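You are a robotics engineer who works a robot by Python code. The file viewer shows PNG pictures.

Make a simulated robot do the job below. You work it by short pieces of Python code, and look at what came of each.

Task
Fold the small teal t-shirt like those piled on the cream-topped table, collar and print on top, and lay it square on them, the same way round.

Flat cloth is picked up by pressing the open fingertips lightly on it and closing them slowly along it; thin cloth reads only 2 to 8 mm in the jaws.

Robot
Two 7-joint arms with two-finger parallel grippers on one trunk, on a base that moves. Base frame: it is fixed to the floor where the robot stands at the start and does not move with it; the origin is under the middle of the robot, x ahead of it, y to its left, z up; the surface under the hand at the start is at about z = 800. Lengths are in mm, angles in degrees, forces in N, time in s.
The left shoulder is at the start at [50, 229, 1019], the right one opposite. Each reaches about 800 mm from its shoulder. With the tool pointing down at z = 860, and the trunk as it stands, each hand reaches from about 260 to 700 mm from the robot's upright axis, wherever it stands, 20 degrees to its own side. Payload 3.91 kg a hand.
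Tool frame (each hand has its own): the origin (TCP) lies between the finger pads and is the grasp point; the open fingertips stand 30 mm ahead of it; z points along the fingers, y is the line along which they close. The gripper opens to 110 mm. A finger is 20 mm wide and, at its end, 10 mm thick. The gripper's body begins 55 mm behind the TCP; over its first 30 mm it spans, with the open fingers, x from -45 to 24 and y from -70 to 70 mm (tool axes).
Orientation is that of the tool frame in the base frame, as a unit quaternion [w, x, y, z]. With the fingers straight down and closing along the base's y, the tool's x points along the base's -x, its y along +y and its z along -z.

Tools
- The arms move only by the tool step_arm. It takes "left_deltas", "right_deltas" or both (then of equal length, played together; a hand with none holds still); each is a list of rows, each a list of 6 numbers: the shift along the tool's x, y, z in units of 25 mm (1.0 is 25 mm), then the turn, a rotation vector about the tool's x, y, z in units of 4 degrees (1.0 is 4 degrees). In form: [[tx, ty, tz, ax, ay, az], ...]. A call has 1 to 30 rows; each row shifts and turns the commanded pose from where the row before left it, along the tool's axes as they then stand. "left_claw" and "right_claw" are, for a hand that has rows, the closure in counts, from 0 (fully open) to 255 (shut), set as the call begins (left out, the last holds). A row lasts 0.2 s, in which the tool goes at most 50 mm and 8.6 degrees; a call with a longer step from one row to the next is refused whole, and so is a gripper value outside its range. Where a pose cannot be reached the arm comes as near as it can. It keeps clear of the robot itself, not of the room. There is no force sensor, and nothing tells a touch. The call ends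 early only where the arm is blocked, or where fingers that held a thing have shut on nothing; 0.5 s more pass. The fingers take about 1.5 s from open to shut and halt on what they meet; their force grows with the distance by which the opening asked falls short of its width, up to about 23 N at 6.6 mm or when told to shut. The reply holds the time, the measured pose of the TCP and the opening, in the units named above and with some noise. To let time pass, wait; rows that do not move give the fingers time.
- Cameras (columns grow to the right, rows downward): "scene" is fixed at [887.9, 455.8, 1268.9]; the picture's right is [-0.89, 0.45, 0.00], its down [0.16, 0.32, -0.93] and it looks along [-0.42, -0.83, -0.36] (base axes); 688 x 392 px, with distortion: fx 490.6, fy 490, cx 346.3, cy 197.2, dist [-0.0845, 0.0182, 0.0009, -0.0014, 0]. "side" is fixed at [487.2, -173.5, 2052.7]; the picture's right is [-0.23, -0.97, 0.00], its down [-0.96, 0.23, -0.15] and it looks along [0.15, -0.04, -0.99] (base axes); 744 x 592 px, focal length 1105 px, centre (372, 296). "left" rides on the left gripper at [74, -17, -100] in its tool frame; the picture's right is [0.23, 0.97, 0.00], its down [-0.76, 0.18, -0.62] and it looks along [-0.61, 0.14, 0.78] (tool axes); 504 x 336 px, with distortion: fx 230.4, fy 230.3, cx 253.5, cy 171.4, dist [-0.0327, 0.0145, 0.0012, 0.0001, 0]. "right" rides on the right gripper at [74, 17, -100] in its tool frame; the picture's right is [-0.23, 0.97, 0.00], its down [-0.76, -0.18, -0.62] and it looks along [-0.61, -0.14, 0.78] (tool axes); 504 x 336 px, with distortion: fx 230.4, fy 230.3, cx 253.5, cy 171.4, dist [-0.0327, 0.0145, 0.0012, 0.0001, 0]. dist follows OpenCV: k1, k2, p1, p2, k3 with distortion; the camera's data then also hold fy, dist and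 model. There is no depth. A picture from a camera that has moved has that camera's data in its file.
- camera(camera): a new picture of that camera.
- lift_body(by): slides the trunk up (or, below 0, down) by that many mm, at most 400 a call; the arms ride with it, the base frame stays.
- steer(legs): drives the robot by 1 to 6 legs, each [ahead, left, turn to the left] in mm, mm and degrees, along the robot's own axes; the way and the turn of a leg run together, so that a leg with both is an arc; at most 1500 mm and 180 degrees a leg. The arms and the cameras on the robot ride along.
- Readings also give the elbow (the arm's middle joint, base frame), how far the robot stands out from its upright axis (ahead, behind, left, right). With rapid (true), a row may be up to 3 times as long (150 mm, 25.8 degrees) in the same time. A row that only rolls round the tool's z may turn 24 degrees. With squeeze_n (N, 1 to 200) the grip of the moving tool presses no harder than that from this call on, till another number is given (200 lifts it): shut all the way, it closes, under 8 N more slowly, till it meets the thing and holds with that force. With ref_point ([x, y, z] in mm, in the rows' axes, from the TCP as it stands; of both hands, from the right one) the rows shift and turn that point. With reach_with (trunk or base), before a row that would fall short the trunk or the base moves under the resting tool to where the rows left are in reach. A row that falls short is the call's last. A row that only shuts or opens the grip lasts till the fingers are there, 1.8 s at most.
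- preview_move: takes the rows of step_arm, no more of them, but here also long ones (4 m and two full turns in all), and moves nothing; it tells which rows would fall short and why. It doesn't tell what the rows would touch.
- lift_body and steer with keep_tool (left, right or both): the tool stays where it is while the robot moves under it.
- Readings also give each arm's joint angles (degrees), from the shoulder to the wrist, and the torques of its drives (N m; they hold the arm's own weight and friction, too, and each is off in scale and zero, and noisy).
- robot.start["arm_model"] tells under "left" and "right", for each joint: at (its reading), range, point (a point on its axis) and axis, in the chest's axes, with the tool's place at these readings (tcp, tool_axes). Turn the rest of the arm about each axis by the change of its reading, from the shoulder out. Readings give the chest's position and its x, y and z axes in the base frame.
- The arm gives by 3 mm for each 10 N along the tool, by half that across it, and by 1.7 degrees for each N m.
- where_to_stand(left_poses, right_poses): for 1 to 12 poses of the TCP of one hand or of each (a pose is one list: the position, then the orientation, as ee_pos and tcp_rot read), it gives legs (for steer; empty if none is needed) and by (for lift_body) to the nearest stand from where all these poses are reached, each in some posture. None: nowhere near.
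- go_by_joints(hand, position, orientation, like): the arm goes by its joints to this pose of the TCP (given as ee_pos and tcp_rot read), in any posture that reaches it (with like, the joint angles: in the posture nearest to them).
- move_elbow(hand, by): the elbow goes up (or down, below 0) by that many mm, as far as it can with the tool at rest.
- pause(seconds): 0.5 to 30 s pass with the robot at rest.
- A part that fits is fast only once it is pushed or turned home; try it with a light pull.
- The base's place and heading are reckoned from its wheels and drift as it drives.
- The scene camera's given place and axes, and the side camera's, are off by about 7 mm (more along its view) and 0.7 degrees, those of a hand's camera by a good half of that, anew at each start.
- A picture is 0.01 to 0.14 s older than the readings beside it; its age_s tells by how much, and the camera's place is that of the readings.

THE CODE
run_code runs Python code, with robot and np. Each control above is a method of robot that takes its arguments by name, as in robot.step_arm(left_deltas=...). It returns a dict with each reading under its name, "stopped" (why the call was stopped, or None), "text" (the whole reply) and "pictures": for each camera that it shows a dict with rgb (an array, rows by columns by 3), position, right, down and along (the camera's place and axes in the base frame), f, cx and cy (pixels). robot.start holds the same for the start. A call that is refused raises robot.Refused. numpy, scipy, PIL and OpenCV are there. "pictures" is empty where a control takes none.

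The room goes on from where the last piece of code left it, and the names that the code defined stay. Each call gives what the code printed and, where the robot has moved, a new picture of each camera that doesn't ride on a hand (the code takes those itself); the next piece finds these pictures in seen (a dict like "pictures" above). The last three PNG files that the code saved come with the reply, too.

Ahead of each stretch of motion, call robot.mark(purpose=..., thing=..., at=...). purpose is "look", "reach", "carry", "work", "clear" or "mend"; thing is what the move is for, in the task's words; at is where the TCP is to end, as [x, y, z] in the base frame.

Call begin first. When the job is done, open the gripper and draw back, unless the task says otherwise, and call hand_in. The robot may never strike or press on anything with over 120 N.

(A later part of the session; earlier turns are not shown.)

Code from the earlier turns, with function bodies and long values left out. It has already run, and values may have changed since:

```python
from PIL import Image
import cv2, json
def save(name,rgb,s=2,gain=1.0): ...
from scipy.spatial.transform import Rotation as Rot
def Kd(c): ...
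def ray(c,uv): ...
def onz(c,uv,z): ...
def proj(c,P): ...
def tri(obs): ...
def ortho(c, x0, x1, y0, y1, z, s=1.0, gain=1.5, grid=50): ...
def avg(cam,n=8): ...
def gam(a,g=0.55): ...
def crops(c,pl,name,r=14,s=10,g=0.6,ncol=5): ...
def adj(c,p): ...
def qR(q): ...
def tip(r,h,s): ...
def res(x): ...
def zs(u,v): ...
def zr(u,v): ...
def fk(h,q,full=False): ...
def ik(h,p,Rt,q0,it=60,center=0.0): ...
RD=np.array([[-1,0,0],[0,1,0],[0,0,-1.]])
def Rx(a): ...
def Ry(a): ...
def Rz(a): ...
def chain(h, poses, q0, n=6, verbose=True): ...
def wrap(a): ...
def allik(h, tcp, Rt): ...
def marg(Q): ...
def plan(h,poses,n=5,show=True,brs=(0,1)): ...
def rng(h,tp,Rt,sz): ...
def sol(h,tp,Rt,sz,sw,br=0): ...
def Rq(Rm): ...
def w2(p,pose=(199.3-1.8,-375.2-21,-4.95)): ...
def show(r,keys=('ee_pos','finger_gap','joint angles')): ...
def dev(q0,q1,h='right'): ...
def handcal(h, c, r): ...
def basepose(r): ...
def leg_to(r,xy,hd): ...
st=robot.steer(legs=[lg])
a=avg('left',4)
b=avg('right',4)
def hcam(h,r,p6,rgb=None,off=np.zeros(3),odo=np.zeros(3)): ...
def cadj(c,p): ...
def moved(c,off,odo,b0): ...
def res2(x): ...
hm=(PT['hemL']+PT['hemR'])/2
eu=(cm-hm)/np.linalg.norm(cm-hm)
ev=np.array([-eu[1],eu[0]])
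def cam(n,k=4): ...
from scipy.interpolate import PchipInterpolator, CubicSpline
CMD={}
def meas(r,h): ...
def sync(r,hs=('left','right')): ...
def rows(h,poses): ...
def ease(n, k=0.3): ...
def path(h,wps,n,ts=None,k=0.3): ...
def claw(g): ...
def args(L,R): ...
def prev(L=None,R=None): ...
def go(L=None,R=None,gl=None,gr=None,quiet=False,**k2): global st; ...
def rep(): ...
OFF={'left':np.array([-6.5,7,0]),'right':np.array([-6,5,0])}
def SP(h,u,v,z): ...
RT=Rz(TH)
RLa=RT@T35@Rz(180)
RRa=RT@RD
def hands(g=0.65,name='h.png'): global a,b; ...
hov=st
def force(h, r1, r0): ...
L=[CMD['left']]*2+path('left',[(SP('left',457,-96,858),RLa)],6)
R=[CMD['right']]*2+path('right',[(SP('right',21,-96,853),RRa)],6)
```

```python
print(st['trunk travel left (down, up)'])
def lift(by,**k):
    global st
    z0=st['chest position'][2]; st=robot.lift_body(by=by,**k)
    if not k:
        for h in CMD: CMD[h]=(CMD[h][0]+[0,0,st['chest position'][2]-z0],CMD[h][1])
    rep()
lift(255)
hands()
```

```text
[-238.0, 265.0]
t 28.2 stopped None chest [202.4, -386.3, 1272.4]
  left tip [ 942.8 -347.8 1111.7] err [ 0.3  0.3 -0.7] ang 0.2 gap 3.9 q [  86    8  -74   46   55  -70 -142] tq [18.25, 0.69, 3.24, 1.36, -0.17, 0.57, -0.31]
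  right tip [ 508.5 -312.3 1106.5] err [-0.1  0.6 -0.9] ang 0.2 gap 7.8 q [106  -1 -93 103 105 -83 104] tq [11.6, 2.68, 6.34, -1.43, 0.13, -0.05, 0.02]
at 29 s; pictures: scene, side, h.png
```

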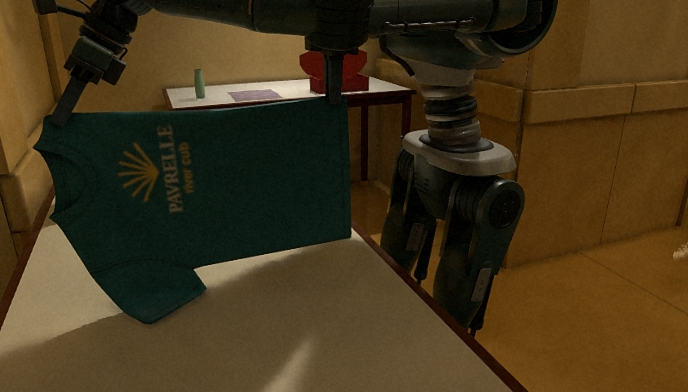

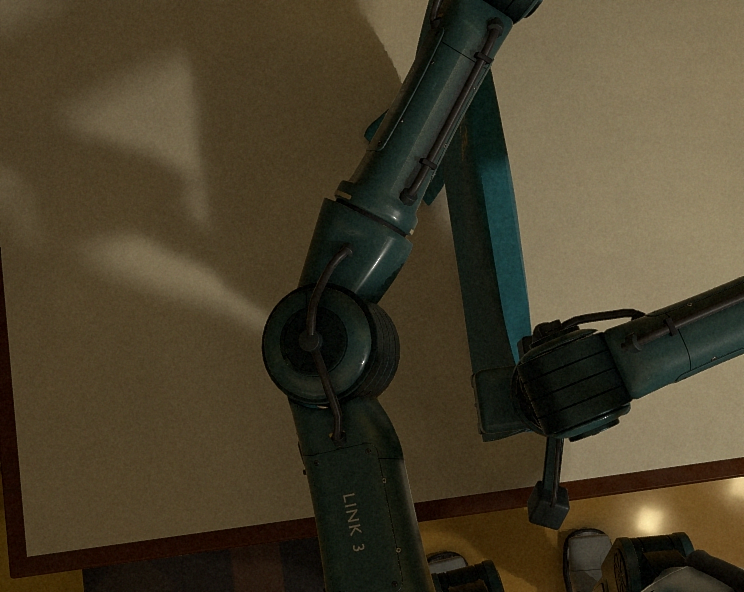

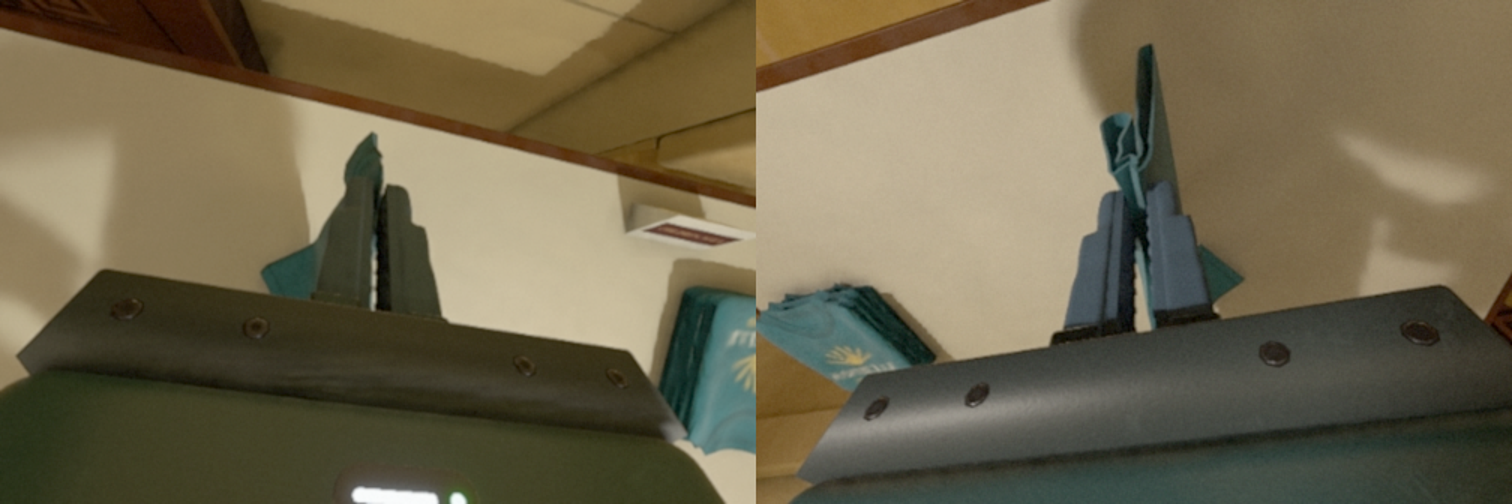

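```python
SPAN=436
def Apose(th,cu,cv,z,tilt,tl):
    d=np.array([np.cos(np.radians(th)),np.sin(np.radians(th))])*SPAN/2
    B=RT@Ry(-tilt*np.sin(np.radians(th))**2)@Rz(th)
    return (SP('left',cu+d[0],cv+d[1],z+5*tl/35),B@Ry(-tl)@RD@Rz(180)),(SP('right',cu-d[0],cv-d[1],z),B@RD)
def A1(n=28,tlend=25):
    Ls=[];Rs=[]
    for s in ease(n,0.35):
        zz=1107+(1190-1107)*np.sin(min(1,s/0.35)*np.pi/2)
        w=np.clip((s-0.06)/0.94,0,1); w=w**1.25; th=90*w
        l,r=Apose(th,239+186*(1-np.cos(np.radians(th))),-96-15*w,zz,25,35+(tlend-35)*w); Ls.append(l);Rs.append(r)
    return Ls,Rs
def A2(n=26,tl=25):
    Ls=[];Rs=[]
    for s in ease(n,0.25):
        l,r=Apose(90,425+(-5-425)*s,-111,1190+(817-1190)*s**1.08,25+10*s,tl); Ls.append(l);Rs.append(r)
    return Ls,Rs
L,R=A1(); print(L[0][0],CMD['left'][0],R[0][0],CMD['right'][0])
prev(L,R)
L2,R2=A2()
r=prev(L[1::2]+L2[1::2],R[1::2]+R2[1::2])
def toRobot(tp,Rm):
    b_=basepose(st); M=Rz(-b_[2]); return M@(np.array(tp)-[b_[0],b_[1],0]),M@Rm
def chk(h,P,step=5):
    sz=st['chest position'][2]
    plan(h,[(str(i),*toRobot(*P[i]),sz) for i in list(range(0,len(P)-1,step))+[len(P)-1]],n=2,brs=(0,))
chk('left',L+L2,6); chk('right',R+R2,6)
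```

```text
[ 942.5 -348.1 1114. ] [ 942.5 -348.1 1112.4] [ 508.5 -312.9 1109. ] [ 508.5 -312.9 1107.4]
left_deltas 28 max step mm 16 deg 6.1
right_deltas 28 max step mm 36 deg 6.2
every row is in reach
left_deltas 27 max step mm 58 deg 11.9
right_deltas 27 max step mm 71 deg 12.1
every row is in reach
left branch 0 cost 1.2 min margin 14
    0       [  84    7  -68   45   50  -72 -144] sw 68.0 (-4.0, 148.0) d 578 elb [ 359  246 1246]
    6       [  88    6  -63   43   48  -78 -143] sw 64.0 (-12.0, 148.0) d 582 elb [ 360  241 1268]
    12      [  91   11  -66   45   43  -85 -122] sw 68.0 (-32.0, 144.0) d 579 elb [ 358  268 1286]
    18      [ 96  19 -83  50  51 -85 -86] sw 84.0 (-40.0, 144.0) d 570 elb [ 347  313 1306]
    24      [ 104   19 -100   45   69  -83  -63] sw 100.0 (-136.0, 144.0) d 579 elb [ 343  309 1340]
    30      [ 106   23 -105   54   72  -83  -54] sw 104.0 (-136.0, 140.0) d 561 elb [ 334  331 1347]
    36      [ 107   41 -114   97   64  -82  -26] sw 108.0 (-24.0, 136.0) d 434 elb [ 288  418 1336]
    42      [ 74  56 -97 124  35 -94 -11] sw 92.0 (-20.0, 124.0) d 322 elb [ 233  474 1216]
    48      [-29   4  -7 130 -30 -72 -74] sw 0.0 (-24.0, 120.0) d 293 elb [-84 248 993]
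    53      [-40  -4  -3 127 -35 -55 -73] sw -12.0 (-28.0, 116.0) d 310 elb [-136  209 1024]
right branch 0 cost 1.4 min margin 12
    0       [ 97  -1 -85 103  97 -93 106] sw 92.0 (68.0, 164.0) d 412 elb [ 357 -202 1310]
    6       [110   3 -88 104 110 -88  98] sw 104.0 (76.0, 164.0) d 407 elb [ 341 -224 1381]
    12      [ 139   17 -113  112  126  -70   52] sw 132.0 (80.0, 168.0) d 373 elb [ 255 -300 1494]
    18      [ 119   32 -105  100   96  -80    5] sw 108.0 (68.0, 148.0) d 424 elb [ 291 -376 1402]
    24      [102  21 -90  59  82 -81 -45] sw 92.0 (-24.0, 144.0) d 550 elb [ 340 -319 1337]
    30      [ 99  20 -86  58  77 -81 -50] sw 88.0 (-24.0, 144.0) d 553 elb [ 344 -315 1321]
    36      [ 85  37 -82  99  62 -83 -26] sw 84.0 (-16.0, 140.0) d 425 elb [ 309 -399 1254]
    42      [ 38  38 -56 126  26 -97 -26] sw 56.0 (-20.0, 132.0) d 312 elb [ 215 -405 1077]
    48      [-34  -9 -16 132 -21 -67 -82] sw -28.0 (-40.0, 116.0) d 285 elb [-103 -176 1007]
    53      [-44  -7 -16 128 -23 -51 -77] sw -40.0 (-56.0, 100.0) d 305 elb [-150 -187 1038]
at 29 s; pictures: scene, side
```

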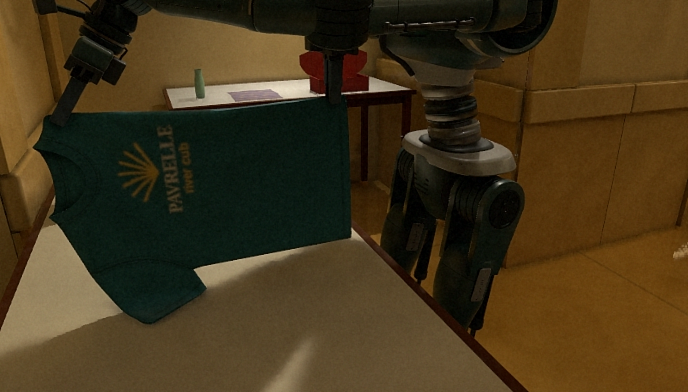

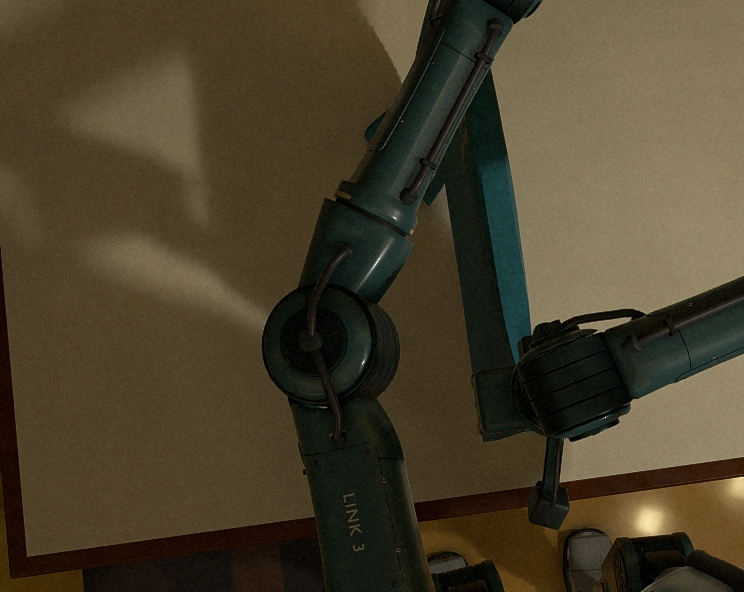

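```python
robot.mark(purpose='work',thing='small teal t-shirt: turn it over with the first side folded',at=[float(v) for v in SP('left',-20,107,845)])
go(L,R)
hands()
```

```text
t 35.6 stopped None chest [202.3, -386.3, 1272.9]
  left tip [ 928.  -142.5 1193.6] err [0.1 0.7 0.1] ang 0.2 gap 3.9 q [ 92  17 -68  43  42 -93 -67] tq [17.51, 1.68, 2.37, 1.41, -0.57, 0.25, -0.24]
  right tip [ 891.  -581.  1190.7] err [-0.2 -1.5  0.7] ang 0.3 gap 7.3 q [101  15 -88  48  81 -80 -56] tq [17.59, 0.51, 4.41, -0.96, -0.46, 0.21, 0.0]
at 36 s; pictures: scene, side, h.png
```

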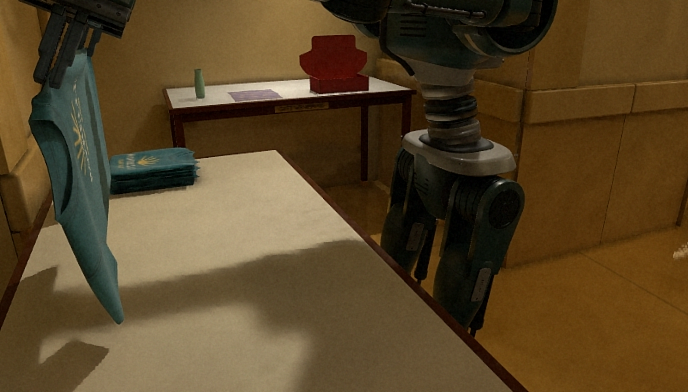

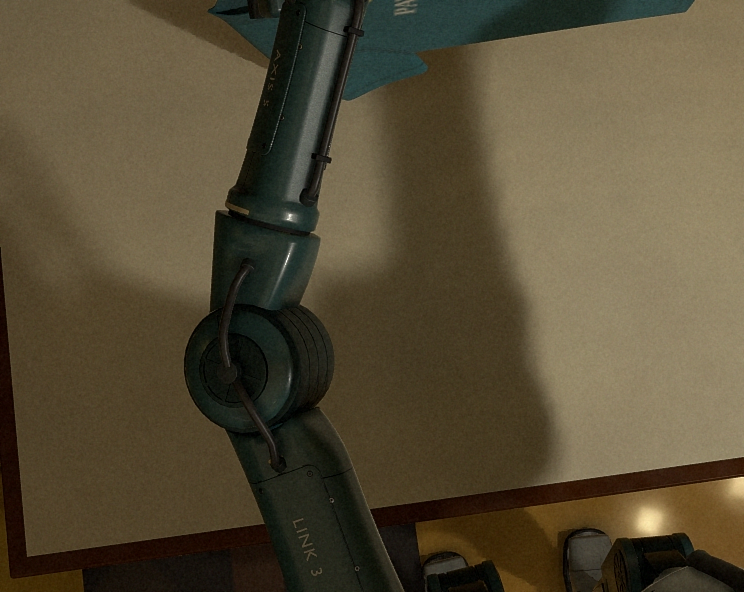

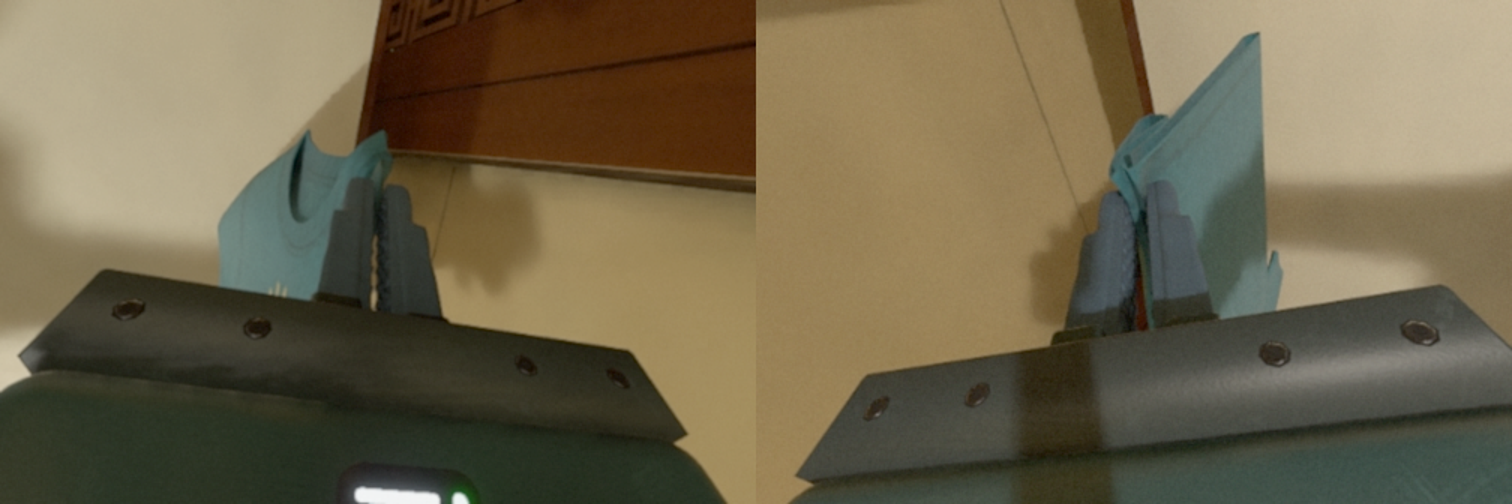

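```python
s1=cam('scene'); d1=cam('side')
T,e=tri([(s1,(121,324)),(d1,(345,100))]); print(T,e,(T[:2]-hm)@eu,(T[:2]-hm)@ev)
save('a.png',gam(s1['rgb'][0:392,0:250],0.6),2.5)
```

```text
[ 912.8 -236.4  822.7] [1.0, 1.0] 410.83495048587906 19.22129236096795
at 36 s; pictures: a.png
```

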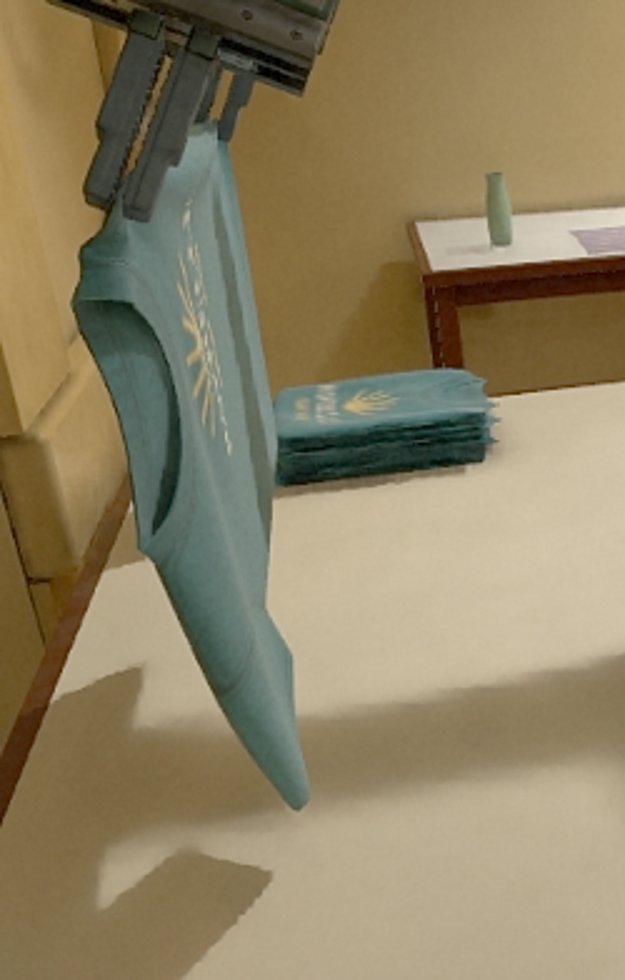

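```python
wu=np.array([425,412,345,250,120,-5.]); wz=np.array([1190,1168,1128,1048,922,818.])
dd=np.r_[0,np.cumsum(np.hypot(np.diff(wu),np.diff(wz)))]; dd/=dd[-1]
L=[];R=[]
for s in ease(28,0.22):
    l,r=Apose(90,float(PchipInterpolator(dd,wu)(s)),-111,float(PchipInterpolator(dd,wz)(s)),25+10*s,25); L.append(l);R.append(r)
r=prev(L,R)
if 'every row is in reach' in r['text']:
    go(L,R); hands()
```

```text
left_deltas 28 max step mm 26 deg 0.4
right_deltas 28 max step mm 26 deg 0.4
every row is in reach
t 42.5 stopped None chest [202.6, -386.3, 1273.6]
  left tip [ 499.5 -107.1  821.4] err [ 0.1 -0.7 -0.2] ang 0.2 gap 3.9 q [ 28  57 -97 126 -11 -95   7] tq [4.71, 6.69, 0.98, 4.15, -0.29, -0.41, -0.27]
  right tip [ 462.2 -543.4  819.2] err [-0.6 -0.5  1.2] ang 0.2 gap 7.3 q [  52   36 -126  128   -5  -90   30] tq [6.88, 2.27, 2.28, 4.26, -0.42, -0.37, 0.05]
at 43 s; pictures: scene, side, h.png
```

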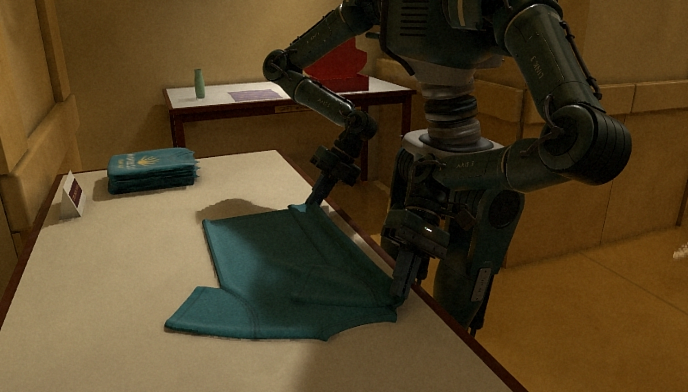

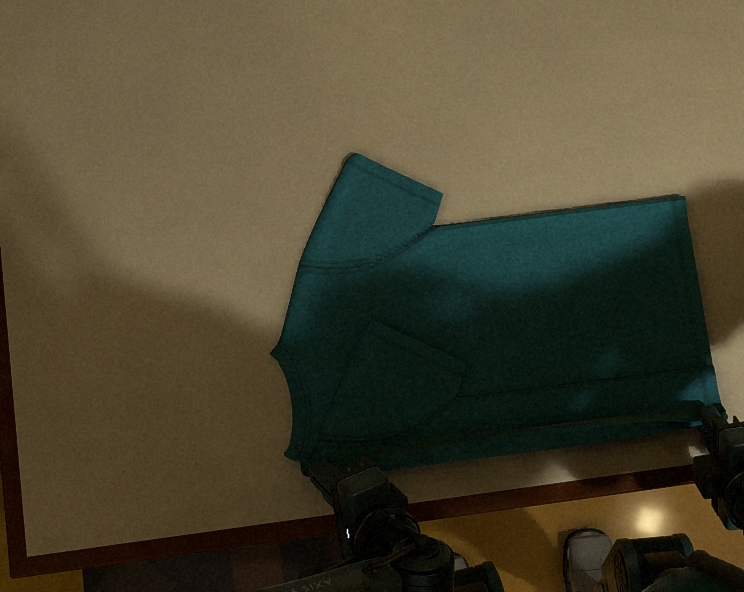

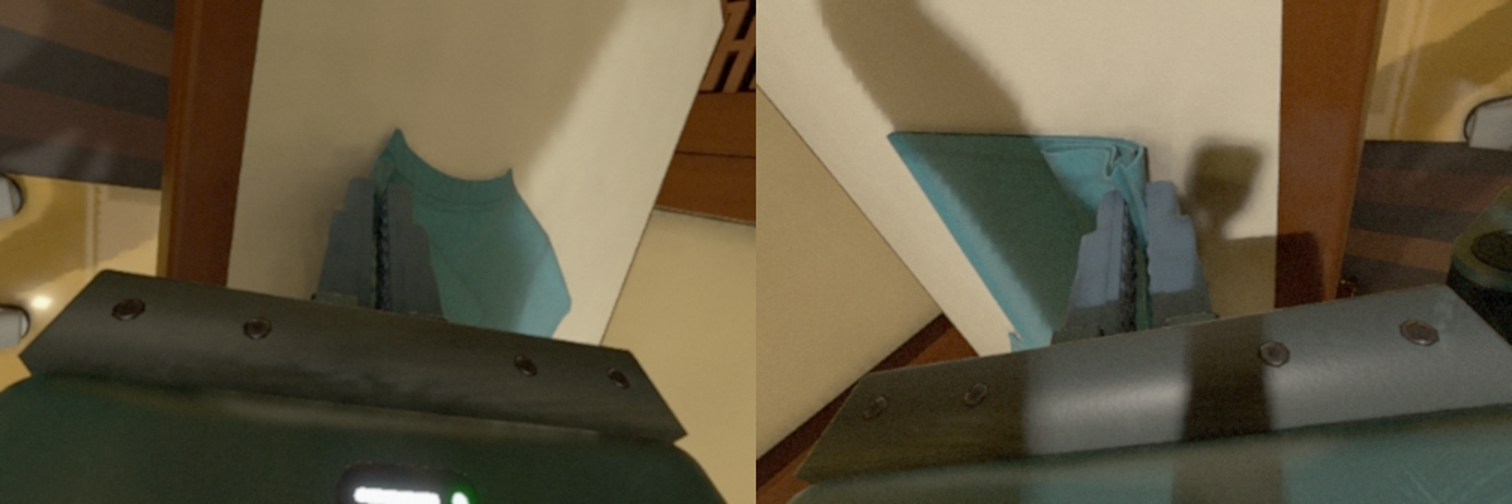

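```python
robot.mark(purpose='clear',thing='small teal t-shirt, first side fold',at=[float(v) for v in SP('left',-50,107,900)])
E3=np.r_[eu,0]; V3=np.r_[ev,0]; Z3=np.array([0,0,1.])
def rel(h,du=0,dv=0,dz=0,Rm=None): return (CMD[h][0]+E3*du+V3*dv+Z3*dz,CMD[h][1] if Rm is None else Rm)
L=[CMD['left']]*2+path('left',[rel('left',-24,0,12),rel('left',-32,0,50)],7)
R=[CMD['right']]*2+path('right',[rel('right',-24,0,12),rel('right',-32,0,50)],7)
r=prev(L,R)
def top(name='t.png',u0=-90,u1=420,v0=-420,v1=220,z=806,s=1.8,g=0.5,c=None):
    global dtop
    dtop=c or cam('side',6)
    us=np.arange(u1,u0,-1/s); vs=np.arange(v1,v0,-1/s); U,V=np.meshgrid(us,vs,indexing='ij')
    P=np.c_[hm+np.outer(U.ravel(),eu)+np.outer(V.ravel(),ev),np.full(U.size,z)]
    uv=proj(dtop,P).astype(np.float32).reshape(U.shape+(2,))
    im=gam(cv2.remap(dtop['rgb'],uv[...,0],uv[...,1],cv2.INTER_CUBIC),g)
    for u in range(int(np.ceil(u0/50)*50),int(u1),50):
        cv2.putText(im,str(u),(2,int((u1-u)*s)+4),0,0.45,(255,0,0),1)
        for v in range(int(np.ceil(v0/50)*50),int(v1),50): cv2.drawMarker(im,(int((v1-v)*s),int((u1-u)*s)),(255,255,255),cv2.MARKER_CROSS,5,1)
    for v in range(int(np.ceil(v0/50)*50),int(v1),50): cv2.putText(im,str(v),(int((v1-v)*s)-12,12),0,0.45,(255,0,0),1)
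    Image.fromarray(im).save(name)
if 'every row is in reach' in r['text']:
    go(L,R,26,26); hands(); top()
```

```text
left_deltas 9 max step mm 13 deg 0.0
right_deltas 9 max step mm 13 deg 0.0
right hand would fall short: row 3, 4, 5, 6, 7, 8 (row 3: the arm would meet the robot's body; short by 4.0 mm and 0.0 degrees; no clear posture reaches the last pose from here; it does with the base 0.0 mm ahead and 100.0 to the left; it does with the tool turned by [-8.0, 11.0, -6.0] degrees about the base axes; with reach_with the robot looks for a place from which the rows are in reach)
at 43 s; pictures: scene, side
```

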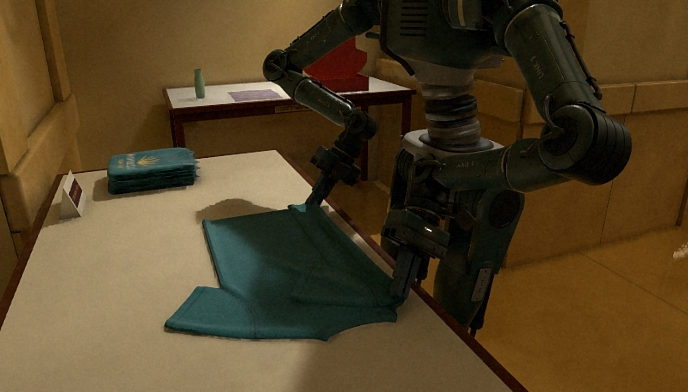

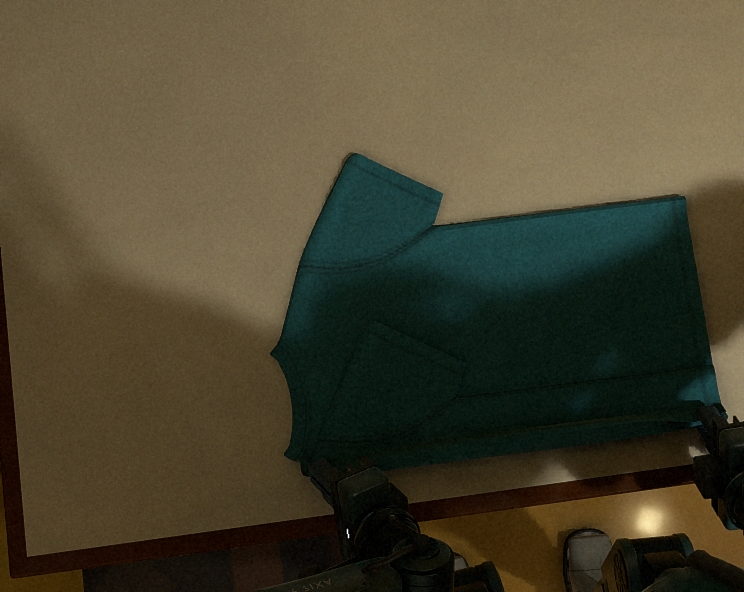

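```python
def tl(h,deg): return Rot.from_rotvec(-V3*np.radians(deg)).as_matrix()@CMD[h][1]   # more forward tilt by deg
L=[CMD['left']]*2+path('left',[rel('left',-24,0,8,tl('left',-8)),rel('left',-32,0,50,tl('left',-20))],7)
R=[CMD['right']]*2+path('right',[rel('right',-24,0,8,tl('right',-10)),rel('right',-32,0,50,tl('right',-20))],7)
r=prev(L,R)
if 'every row is in reach' in r['text']:
    go(L,R,26,26); hands(); top()
```

```text
left_deltas 9 max step mm 14 deg 4.1
right_deltas 9 max step mm 14 deg 4.9
every row is in reach
t 45.2 stopped None chest [202.4, -386.2, 1272.5]
  left tip [ 467.7 -103.8  871.7] err [ 0.2 -0.1  0.2] ang 0.3 gap 25.7 q [  34   62  -90  139   17 -102   -6] tq [4.78, 5.52, 1.57, 3.75, -0.2, -0.31, -0.21]
  right tip [ 430.1 -540.5  869.1] err [-0.8 -0.3  1.1] ang 0.4 gap 26.3 q [  61   41 -118  140   26  -86   22] tq [6.74, 1.15, 3.11, 3.72, -0.35, -0.15, 0.04]
at 45 s; pictures: scene, side, h.png, t.png
```

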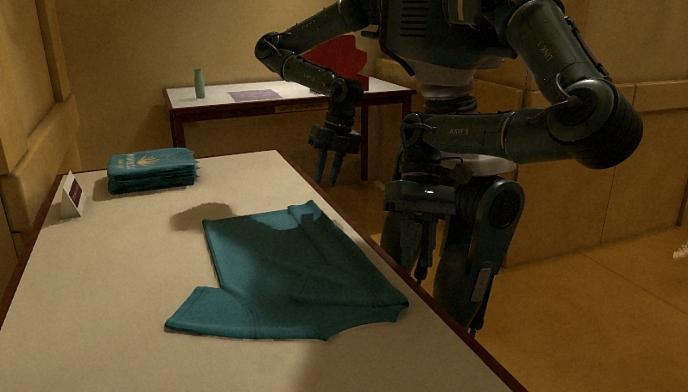

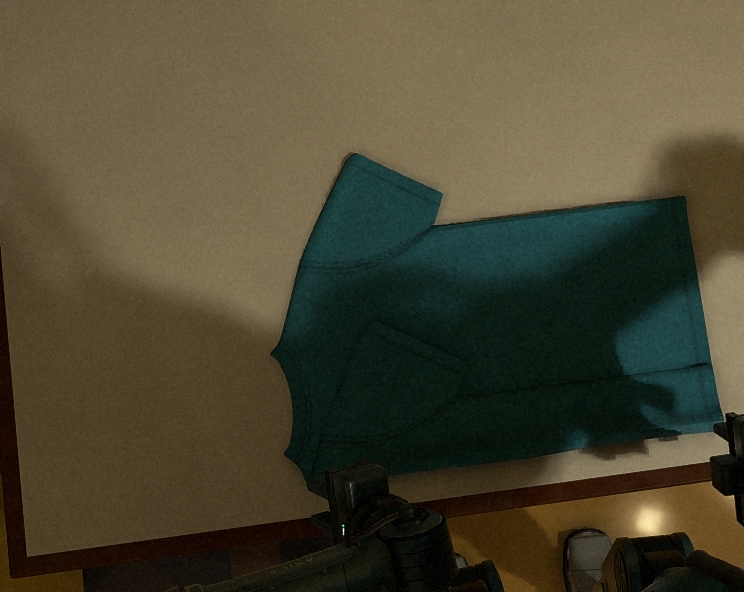

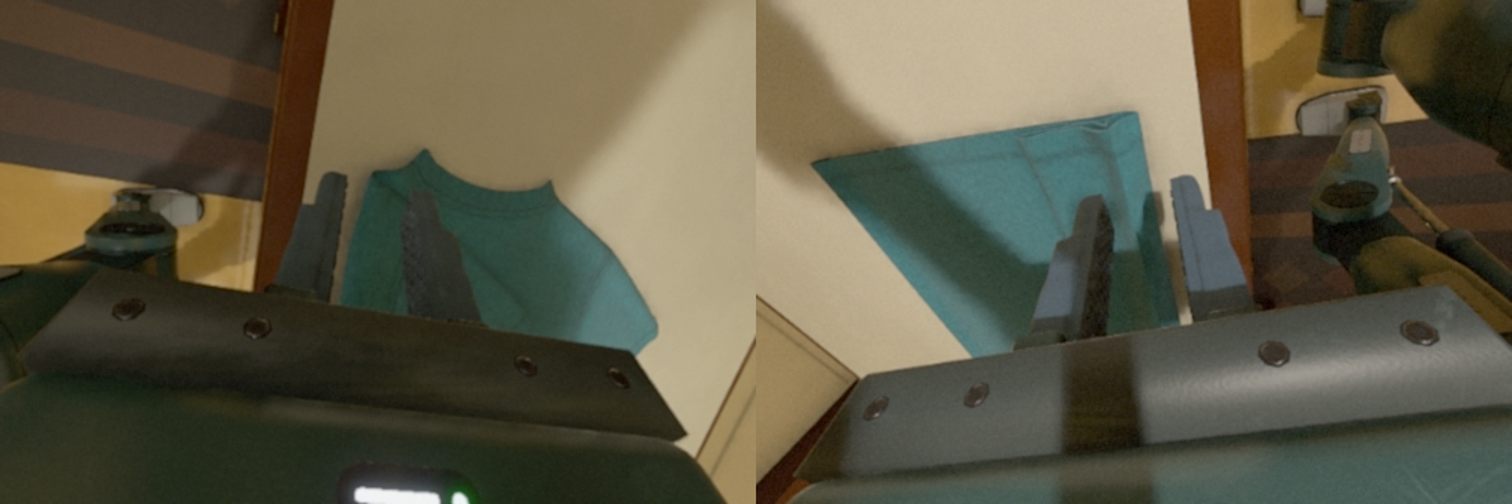

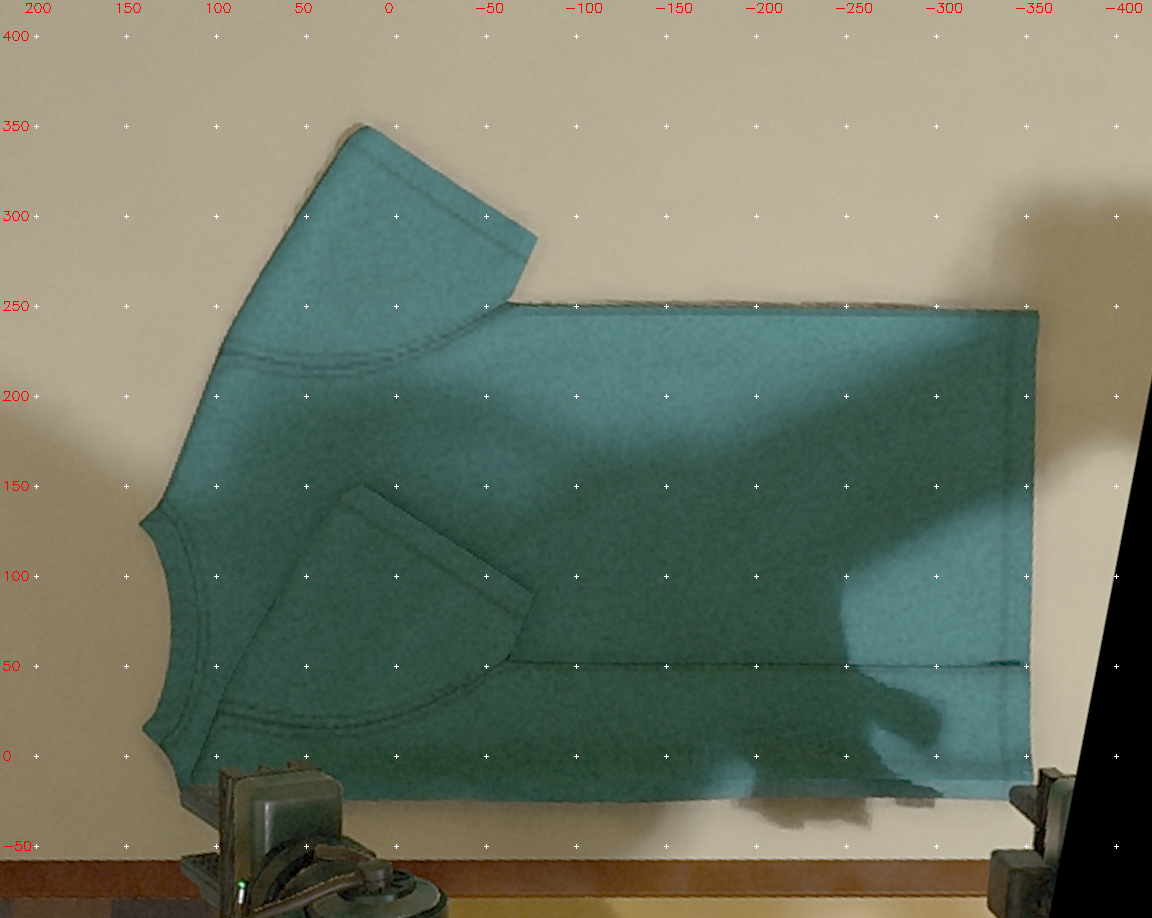

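```python
RLb=RT@Rz(270)@RD; RRb=RT@Rz(90)@RD
robot.mark(purpose='reach',thing='small teal t-shirt, far sleeve and hem corner',at=[float(v) for v in SP('left',322,13,835)])
L=path('left',[(SP('left',150,55,905),RT@Ry(-8)@Rz(90)@Ry(-12)@RD@Rz(180)),(SP('left',322,13,900),RLb)],14)
R=path('right',[(SP('right',100,-331,902),RT@Ry(-8)@Rz(90)@RD),(SP('right',226,-334,901),RRb)],14)
r=prev(L,R)
if 'every row is in reach' in r['text']:
    go(L,R,36,36); lift(-80); hands()
```

```text
left_deltas 14 max step mm 37 deg 3.0
right_deltas 14 max step mm 27 deg 1.7
every row is in reach
t 48.5 stopped None chest [202.5, -386.2, 1272.2]
  left tip [ 816.8 -227.7  900.4] err [-0.5  0.3  0.4] ang 0.2 gap 35.9 q [ 66  18 -67  48  64 -85 -66] tq [16.61, 2.36, 3.31, 2.15, 0.24, 0.03, -0.27]
  right tip [ 692.2 -568.1  902.2] err [-0.3 -0.5  1.2] ang 0.3 gap 36.1 q [  78   31 -100   84   81  -73  -34] tq [14.41, 0.9, 5.82, 0.75, -0.11, -0.04, 0.09]
t 50.0 stopped None chest [202.3, -386.3, 1193.6]
  left tip [ 817.  -227.5  822. ] err [-0.2  0.5  0.6] ang 0.1 gap 35.9 q [ 66  19 -69  48  65 -84 -66] tq [15.42, 1.57, 2.59, 2.07, 0.09, 0.19, -0.3]
  right tip [ 691.9 -568.3  822.8] err [-0.6 -0.8  0.4] ang 0.3 gap 36.1 q [  78   31 -101   84   81  -73  -34] tq [13.64, 0.14, 5.53, 0.56, -0.15, 0.09, 0.09]
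at 50 s; pictures: scene, side, h.png
```

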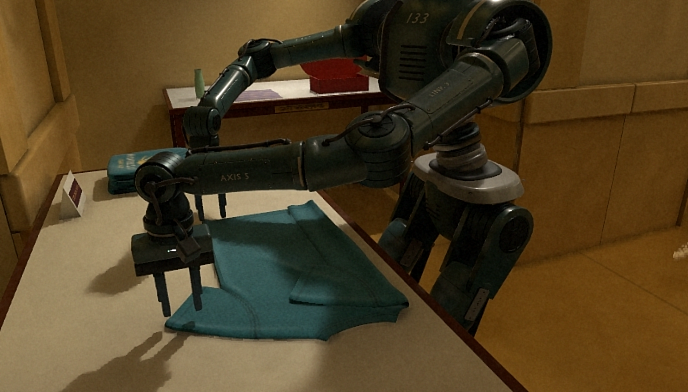

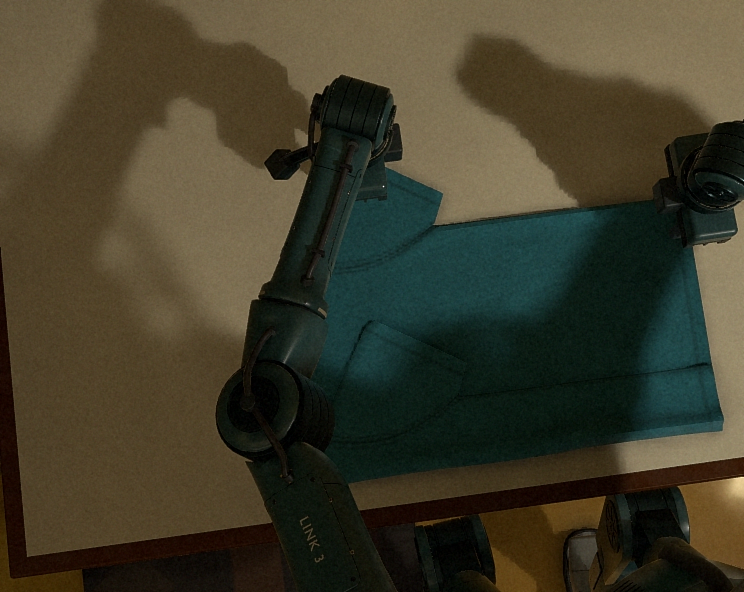

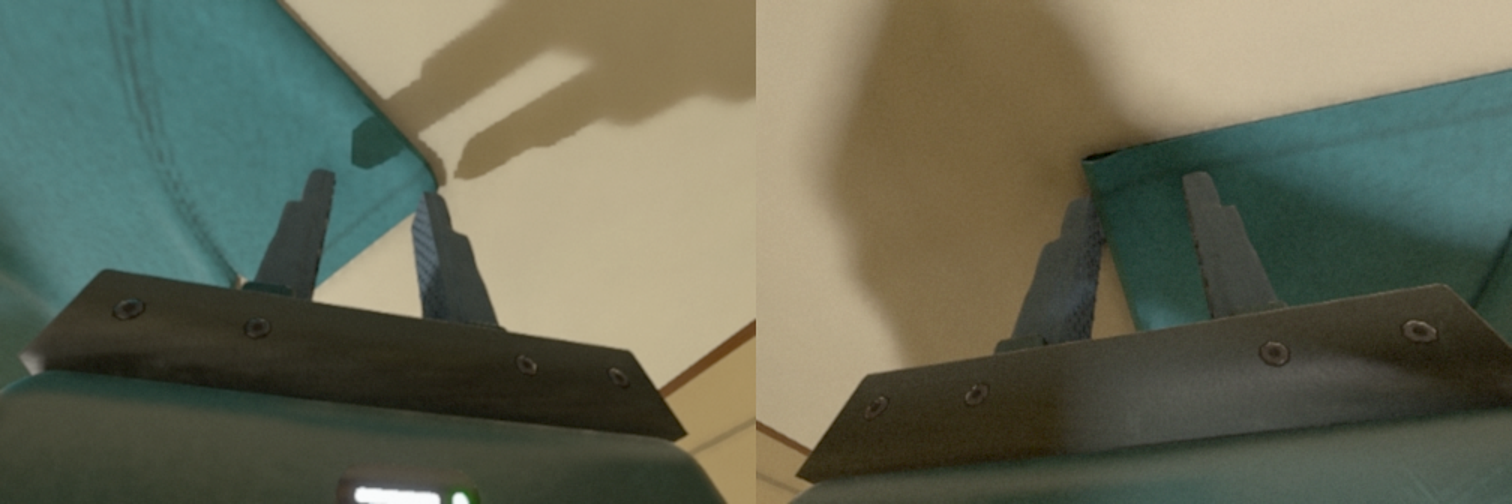

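```python
def UV(P,h=None):
    P=np.atleast_2d(P)[:,:2]-(OFF[h][:2] if h else 0)-hm; return np.c_[P@eu,P@ev]
def land(c,tp,Rm,gap,g=0.6,s=2):
    im=cv2.resize(gam(c['rgb'],g),None,fx=s,fy=s,interpolation=cv2.INTER_CUBIC)
    for sg in (1,-1):
        P=[tp+Rm@[x_,sg*y_,0] for x_,y_ in ((10,gap/2),(10,gap/2+10),(-10,gap/2+10),(-10,gap/2))]
        cv2.polylines(im,[((proj(c,P)+.5)*s).astype(np.int32)],True,(255,0,0),1)
    return im
print('sleeve',UV(onz(a,[(292,125),(160,192)],806),'left'),'hem',UV(onz(b,[(218,105),(253,220)],806),'right'))
Image.fromarray(np.hstack([land(a,SP('left',322,13,806),RLb,36)[100:500,250:800],land(b,SP('right',226,-334,806),RRb,36)[100:500,250:800]])).save('a.png')
hov=st
```

```text
sleeve [[349.8  18.2]
 [257.3 -69.2]] hem [[ 244.8 -355.5]
 [ 249.3 -242.5]]
at 50 s; pictures: a.png
```

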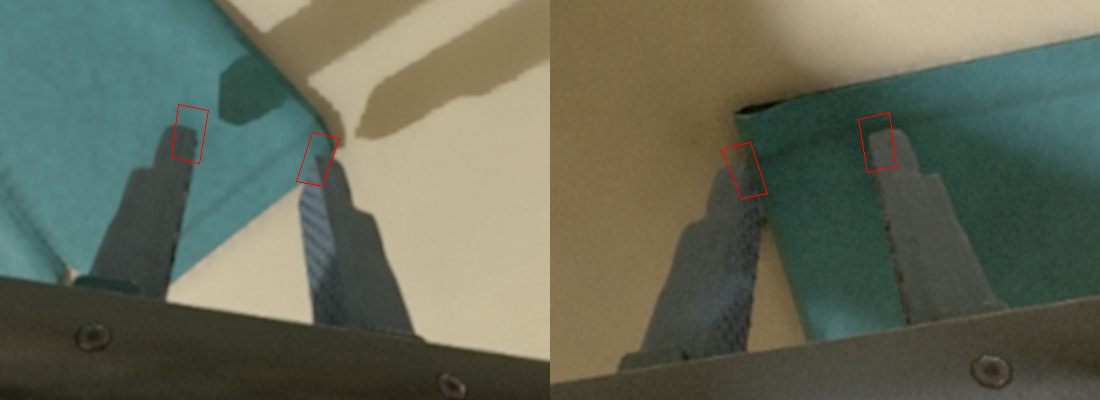

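```python
robot.mark(purpose='work',thing='small teal t-shirt: pinch far sleeve and hem corner',at=[float(v) for v in SP('left',320,14,831)])
L=path('left',[(SP('left',320,14,800.5),RLb)],5); R=path('right',[(SP('right',221,-335,802),RRb)],5)
go(L,R)
for h in ('left','right'): print(h,force(h,st,hov))
ez=[meas(st,h)[0][2]-CMD[h][0][2] for h in ('left','right')]
if min(ez)>1.5 and max(ez)<7:
    go([CMD['left']]*8,[CMD['right']]*8,0,0,squeeze_n=7.5)
hands(); top()
```

```text
t 51.4 stopped None chest [201.6, -386.4, 1194.0]
  left tip [ 815.4 -227.1  802.8] err [ 0.1 -0.3  2.3] ang 0.3 gap 35.9 q [ 65  18 -69  45  64 -82 -67] tq [12.77, 3.05, 1.86, 2.01, 0.04, -0.08, -0.27]
  right tip [ 688.5 -569.1  805.9] err [ 1.  -1.   3.9] ang 0.5 gap 35.9 q [  77   31 -101   83   80  -71  -34] tq [9.85, 0.66, 3.4, 0.31, 0.14, -0.19, 0.0]
left (array([ 2.2, -1.5,  2.8]), 4.5)
right (array([1.2, 0.7, 7. ]), 8.1)
t 55.4 stopped None chest [201.3, -386.4, 1193.7]
  left tip [ 815.3 -227.3  802.8] err [-0.  -0.5  2.3] ang 0.5 gap 2.6 q [ 65  18 -69  45  64 -82 -67] tq [13.5, 2.22, 1.61, 1.45, -0.04, 0.2, -0.25]
  right tip [ 686.9 -568.8  806. ] err [-0.5 -0.7  4. ] ang 0.2 gap 4.7 q [  76   31 -101   83   80  -71  -34] tq [10.75, 1.08, 3.62, 0.37, -0.17, -0.02, 0.04]
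at 55 s; pictures: scene, side, h.png, t.png
```

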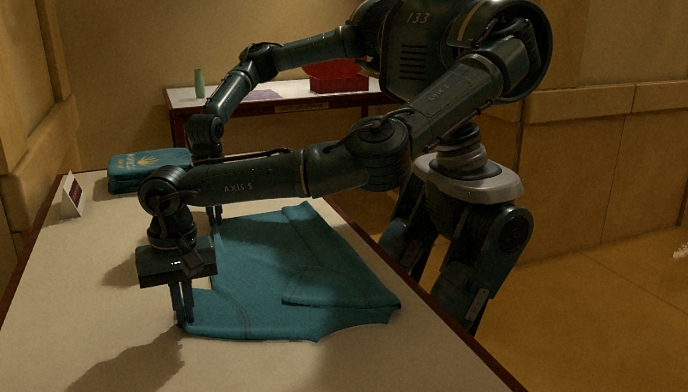

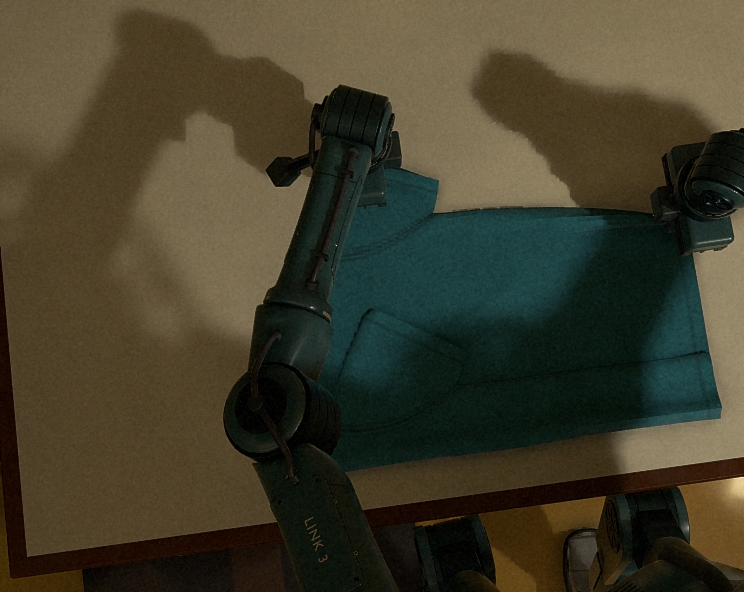

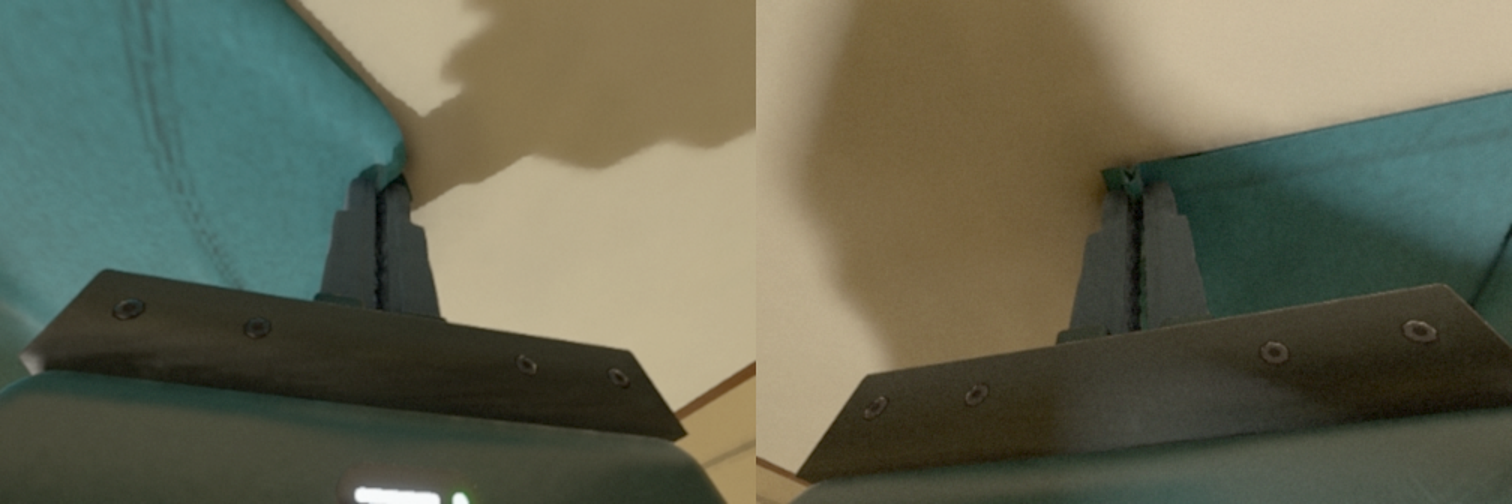

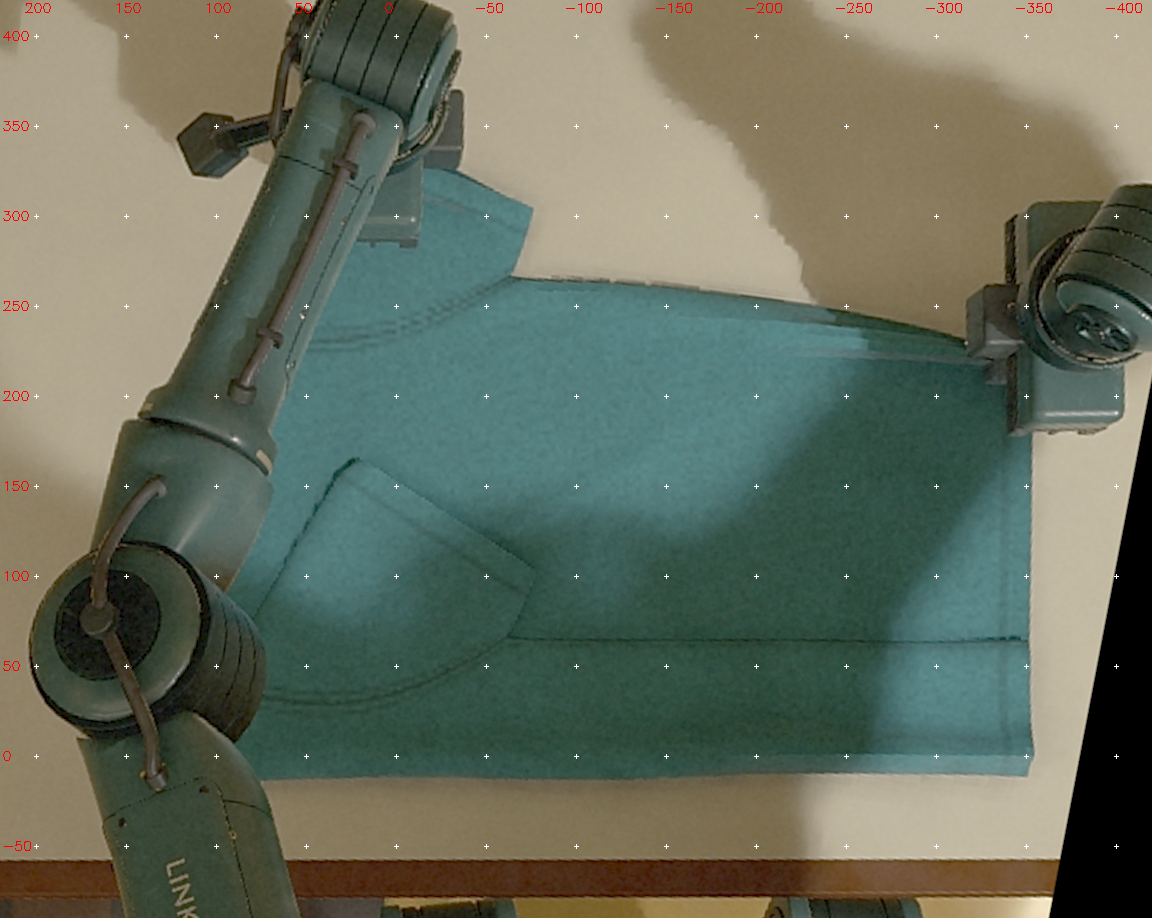

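```python
robot.mark(purpose='work',thing='small teal t-shirt: fold the second side over',at=[float(v) for v in SP('left',52,14,852)])
L=[CMD['left']];R=[CMD['right']]
for s in ease(20,0.25):
    ph=np.pi*s; T=RT@Ry(-30*s**1.5)
    L.append((SP('left',193+127*np.cos(ph),14,803+23*s+113*np.sin(ph)),T@Rz(270)@RD))
    R.append((SP('right',192+29*np.cos(ph),-334,806+13*s+23*np.sin(ph)),T@Rz(90)@RD))
r=prev(L,R)
if 'every row is in reach' in r['text']:
    go(L,R,0,0,squeeze_n=200); hands(); top()
```

```text
left_deltas 21 max step mm 27 deg 2.6
right_deltas 21 max step mm 7 deg 2.6
every row is in reach
t 60.0 stopped None chest [202.7, -386.3, 1192.1]
  left tip [ 562.5 -205.1  825. ] err [ 0.2  0.  -1. ] ang 0.2 gap 2.1 q [ 34  61 -76 137  16 -78 -11] tq [5.85, 5.19, 2.63, 3.64, -0.27, 0.26, -0.28]
  right tip [ 629.4 -563.5  818.5] err [-0.3 -1.3 -0.5] ang 0.1 gap 3.4 q [  74   42 -109  120   31  -71    6] tq [10.49, 0.88, 5.18, 1.81, -0.49, -0.1, 0.0]
at 60 s; pictures: scene, side, h.png, t.png
```

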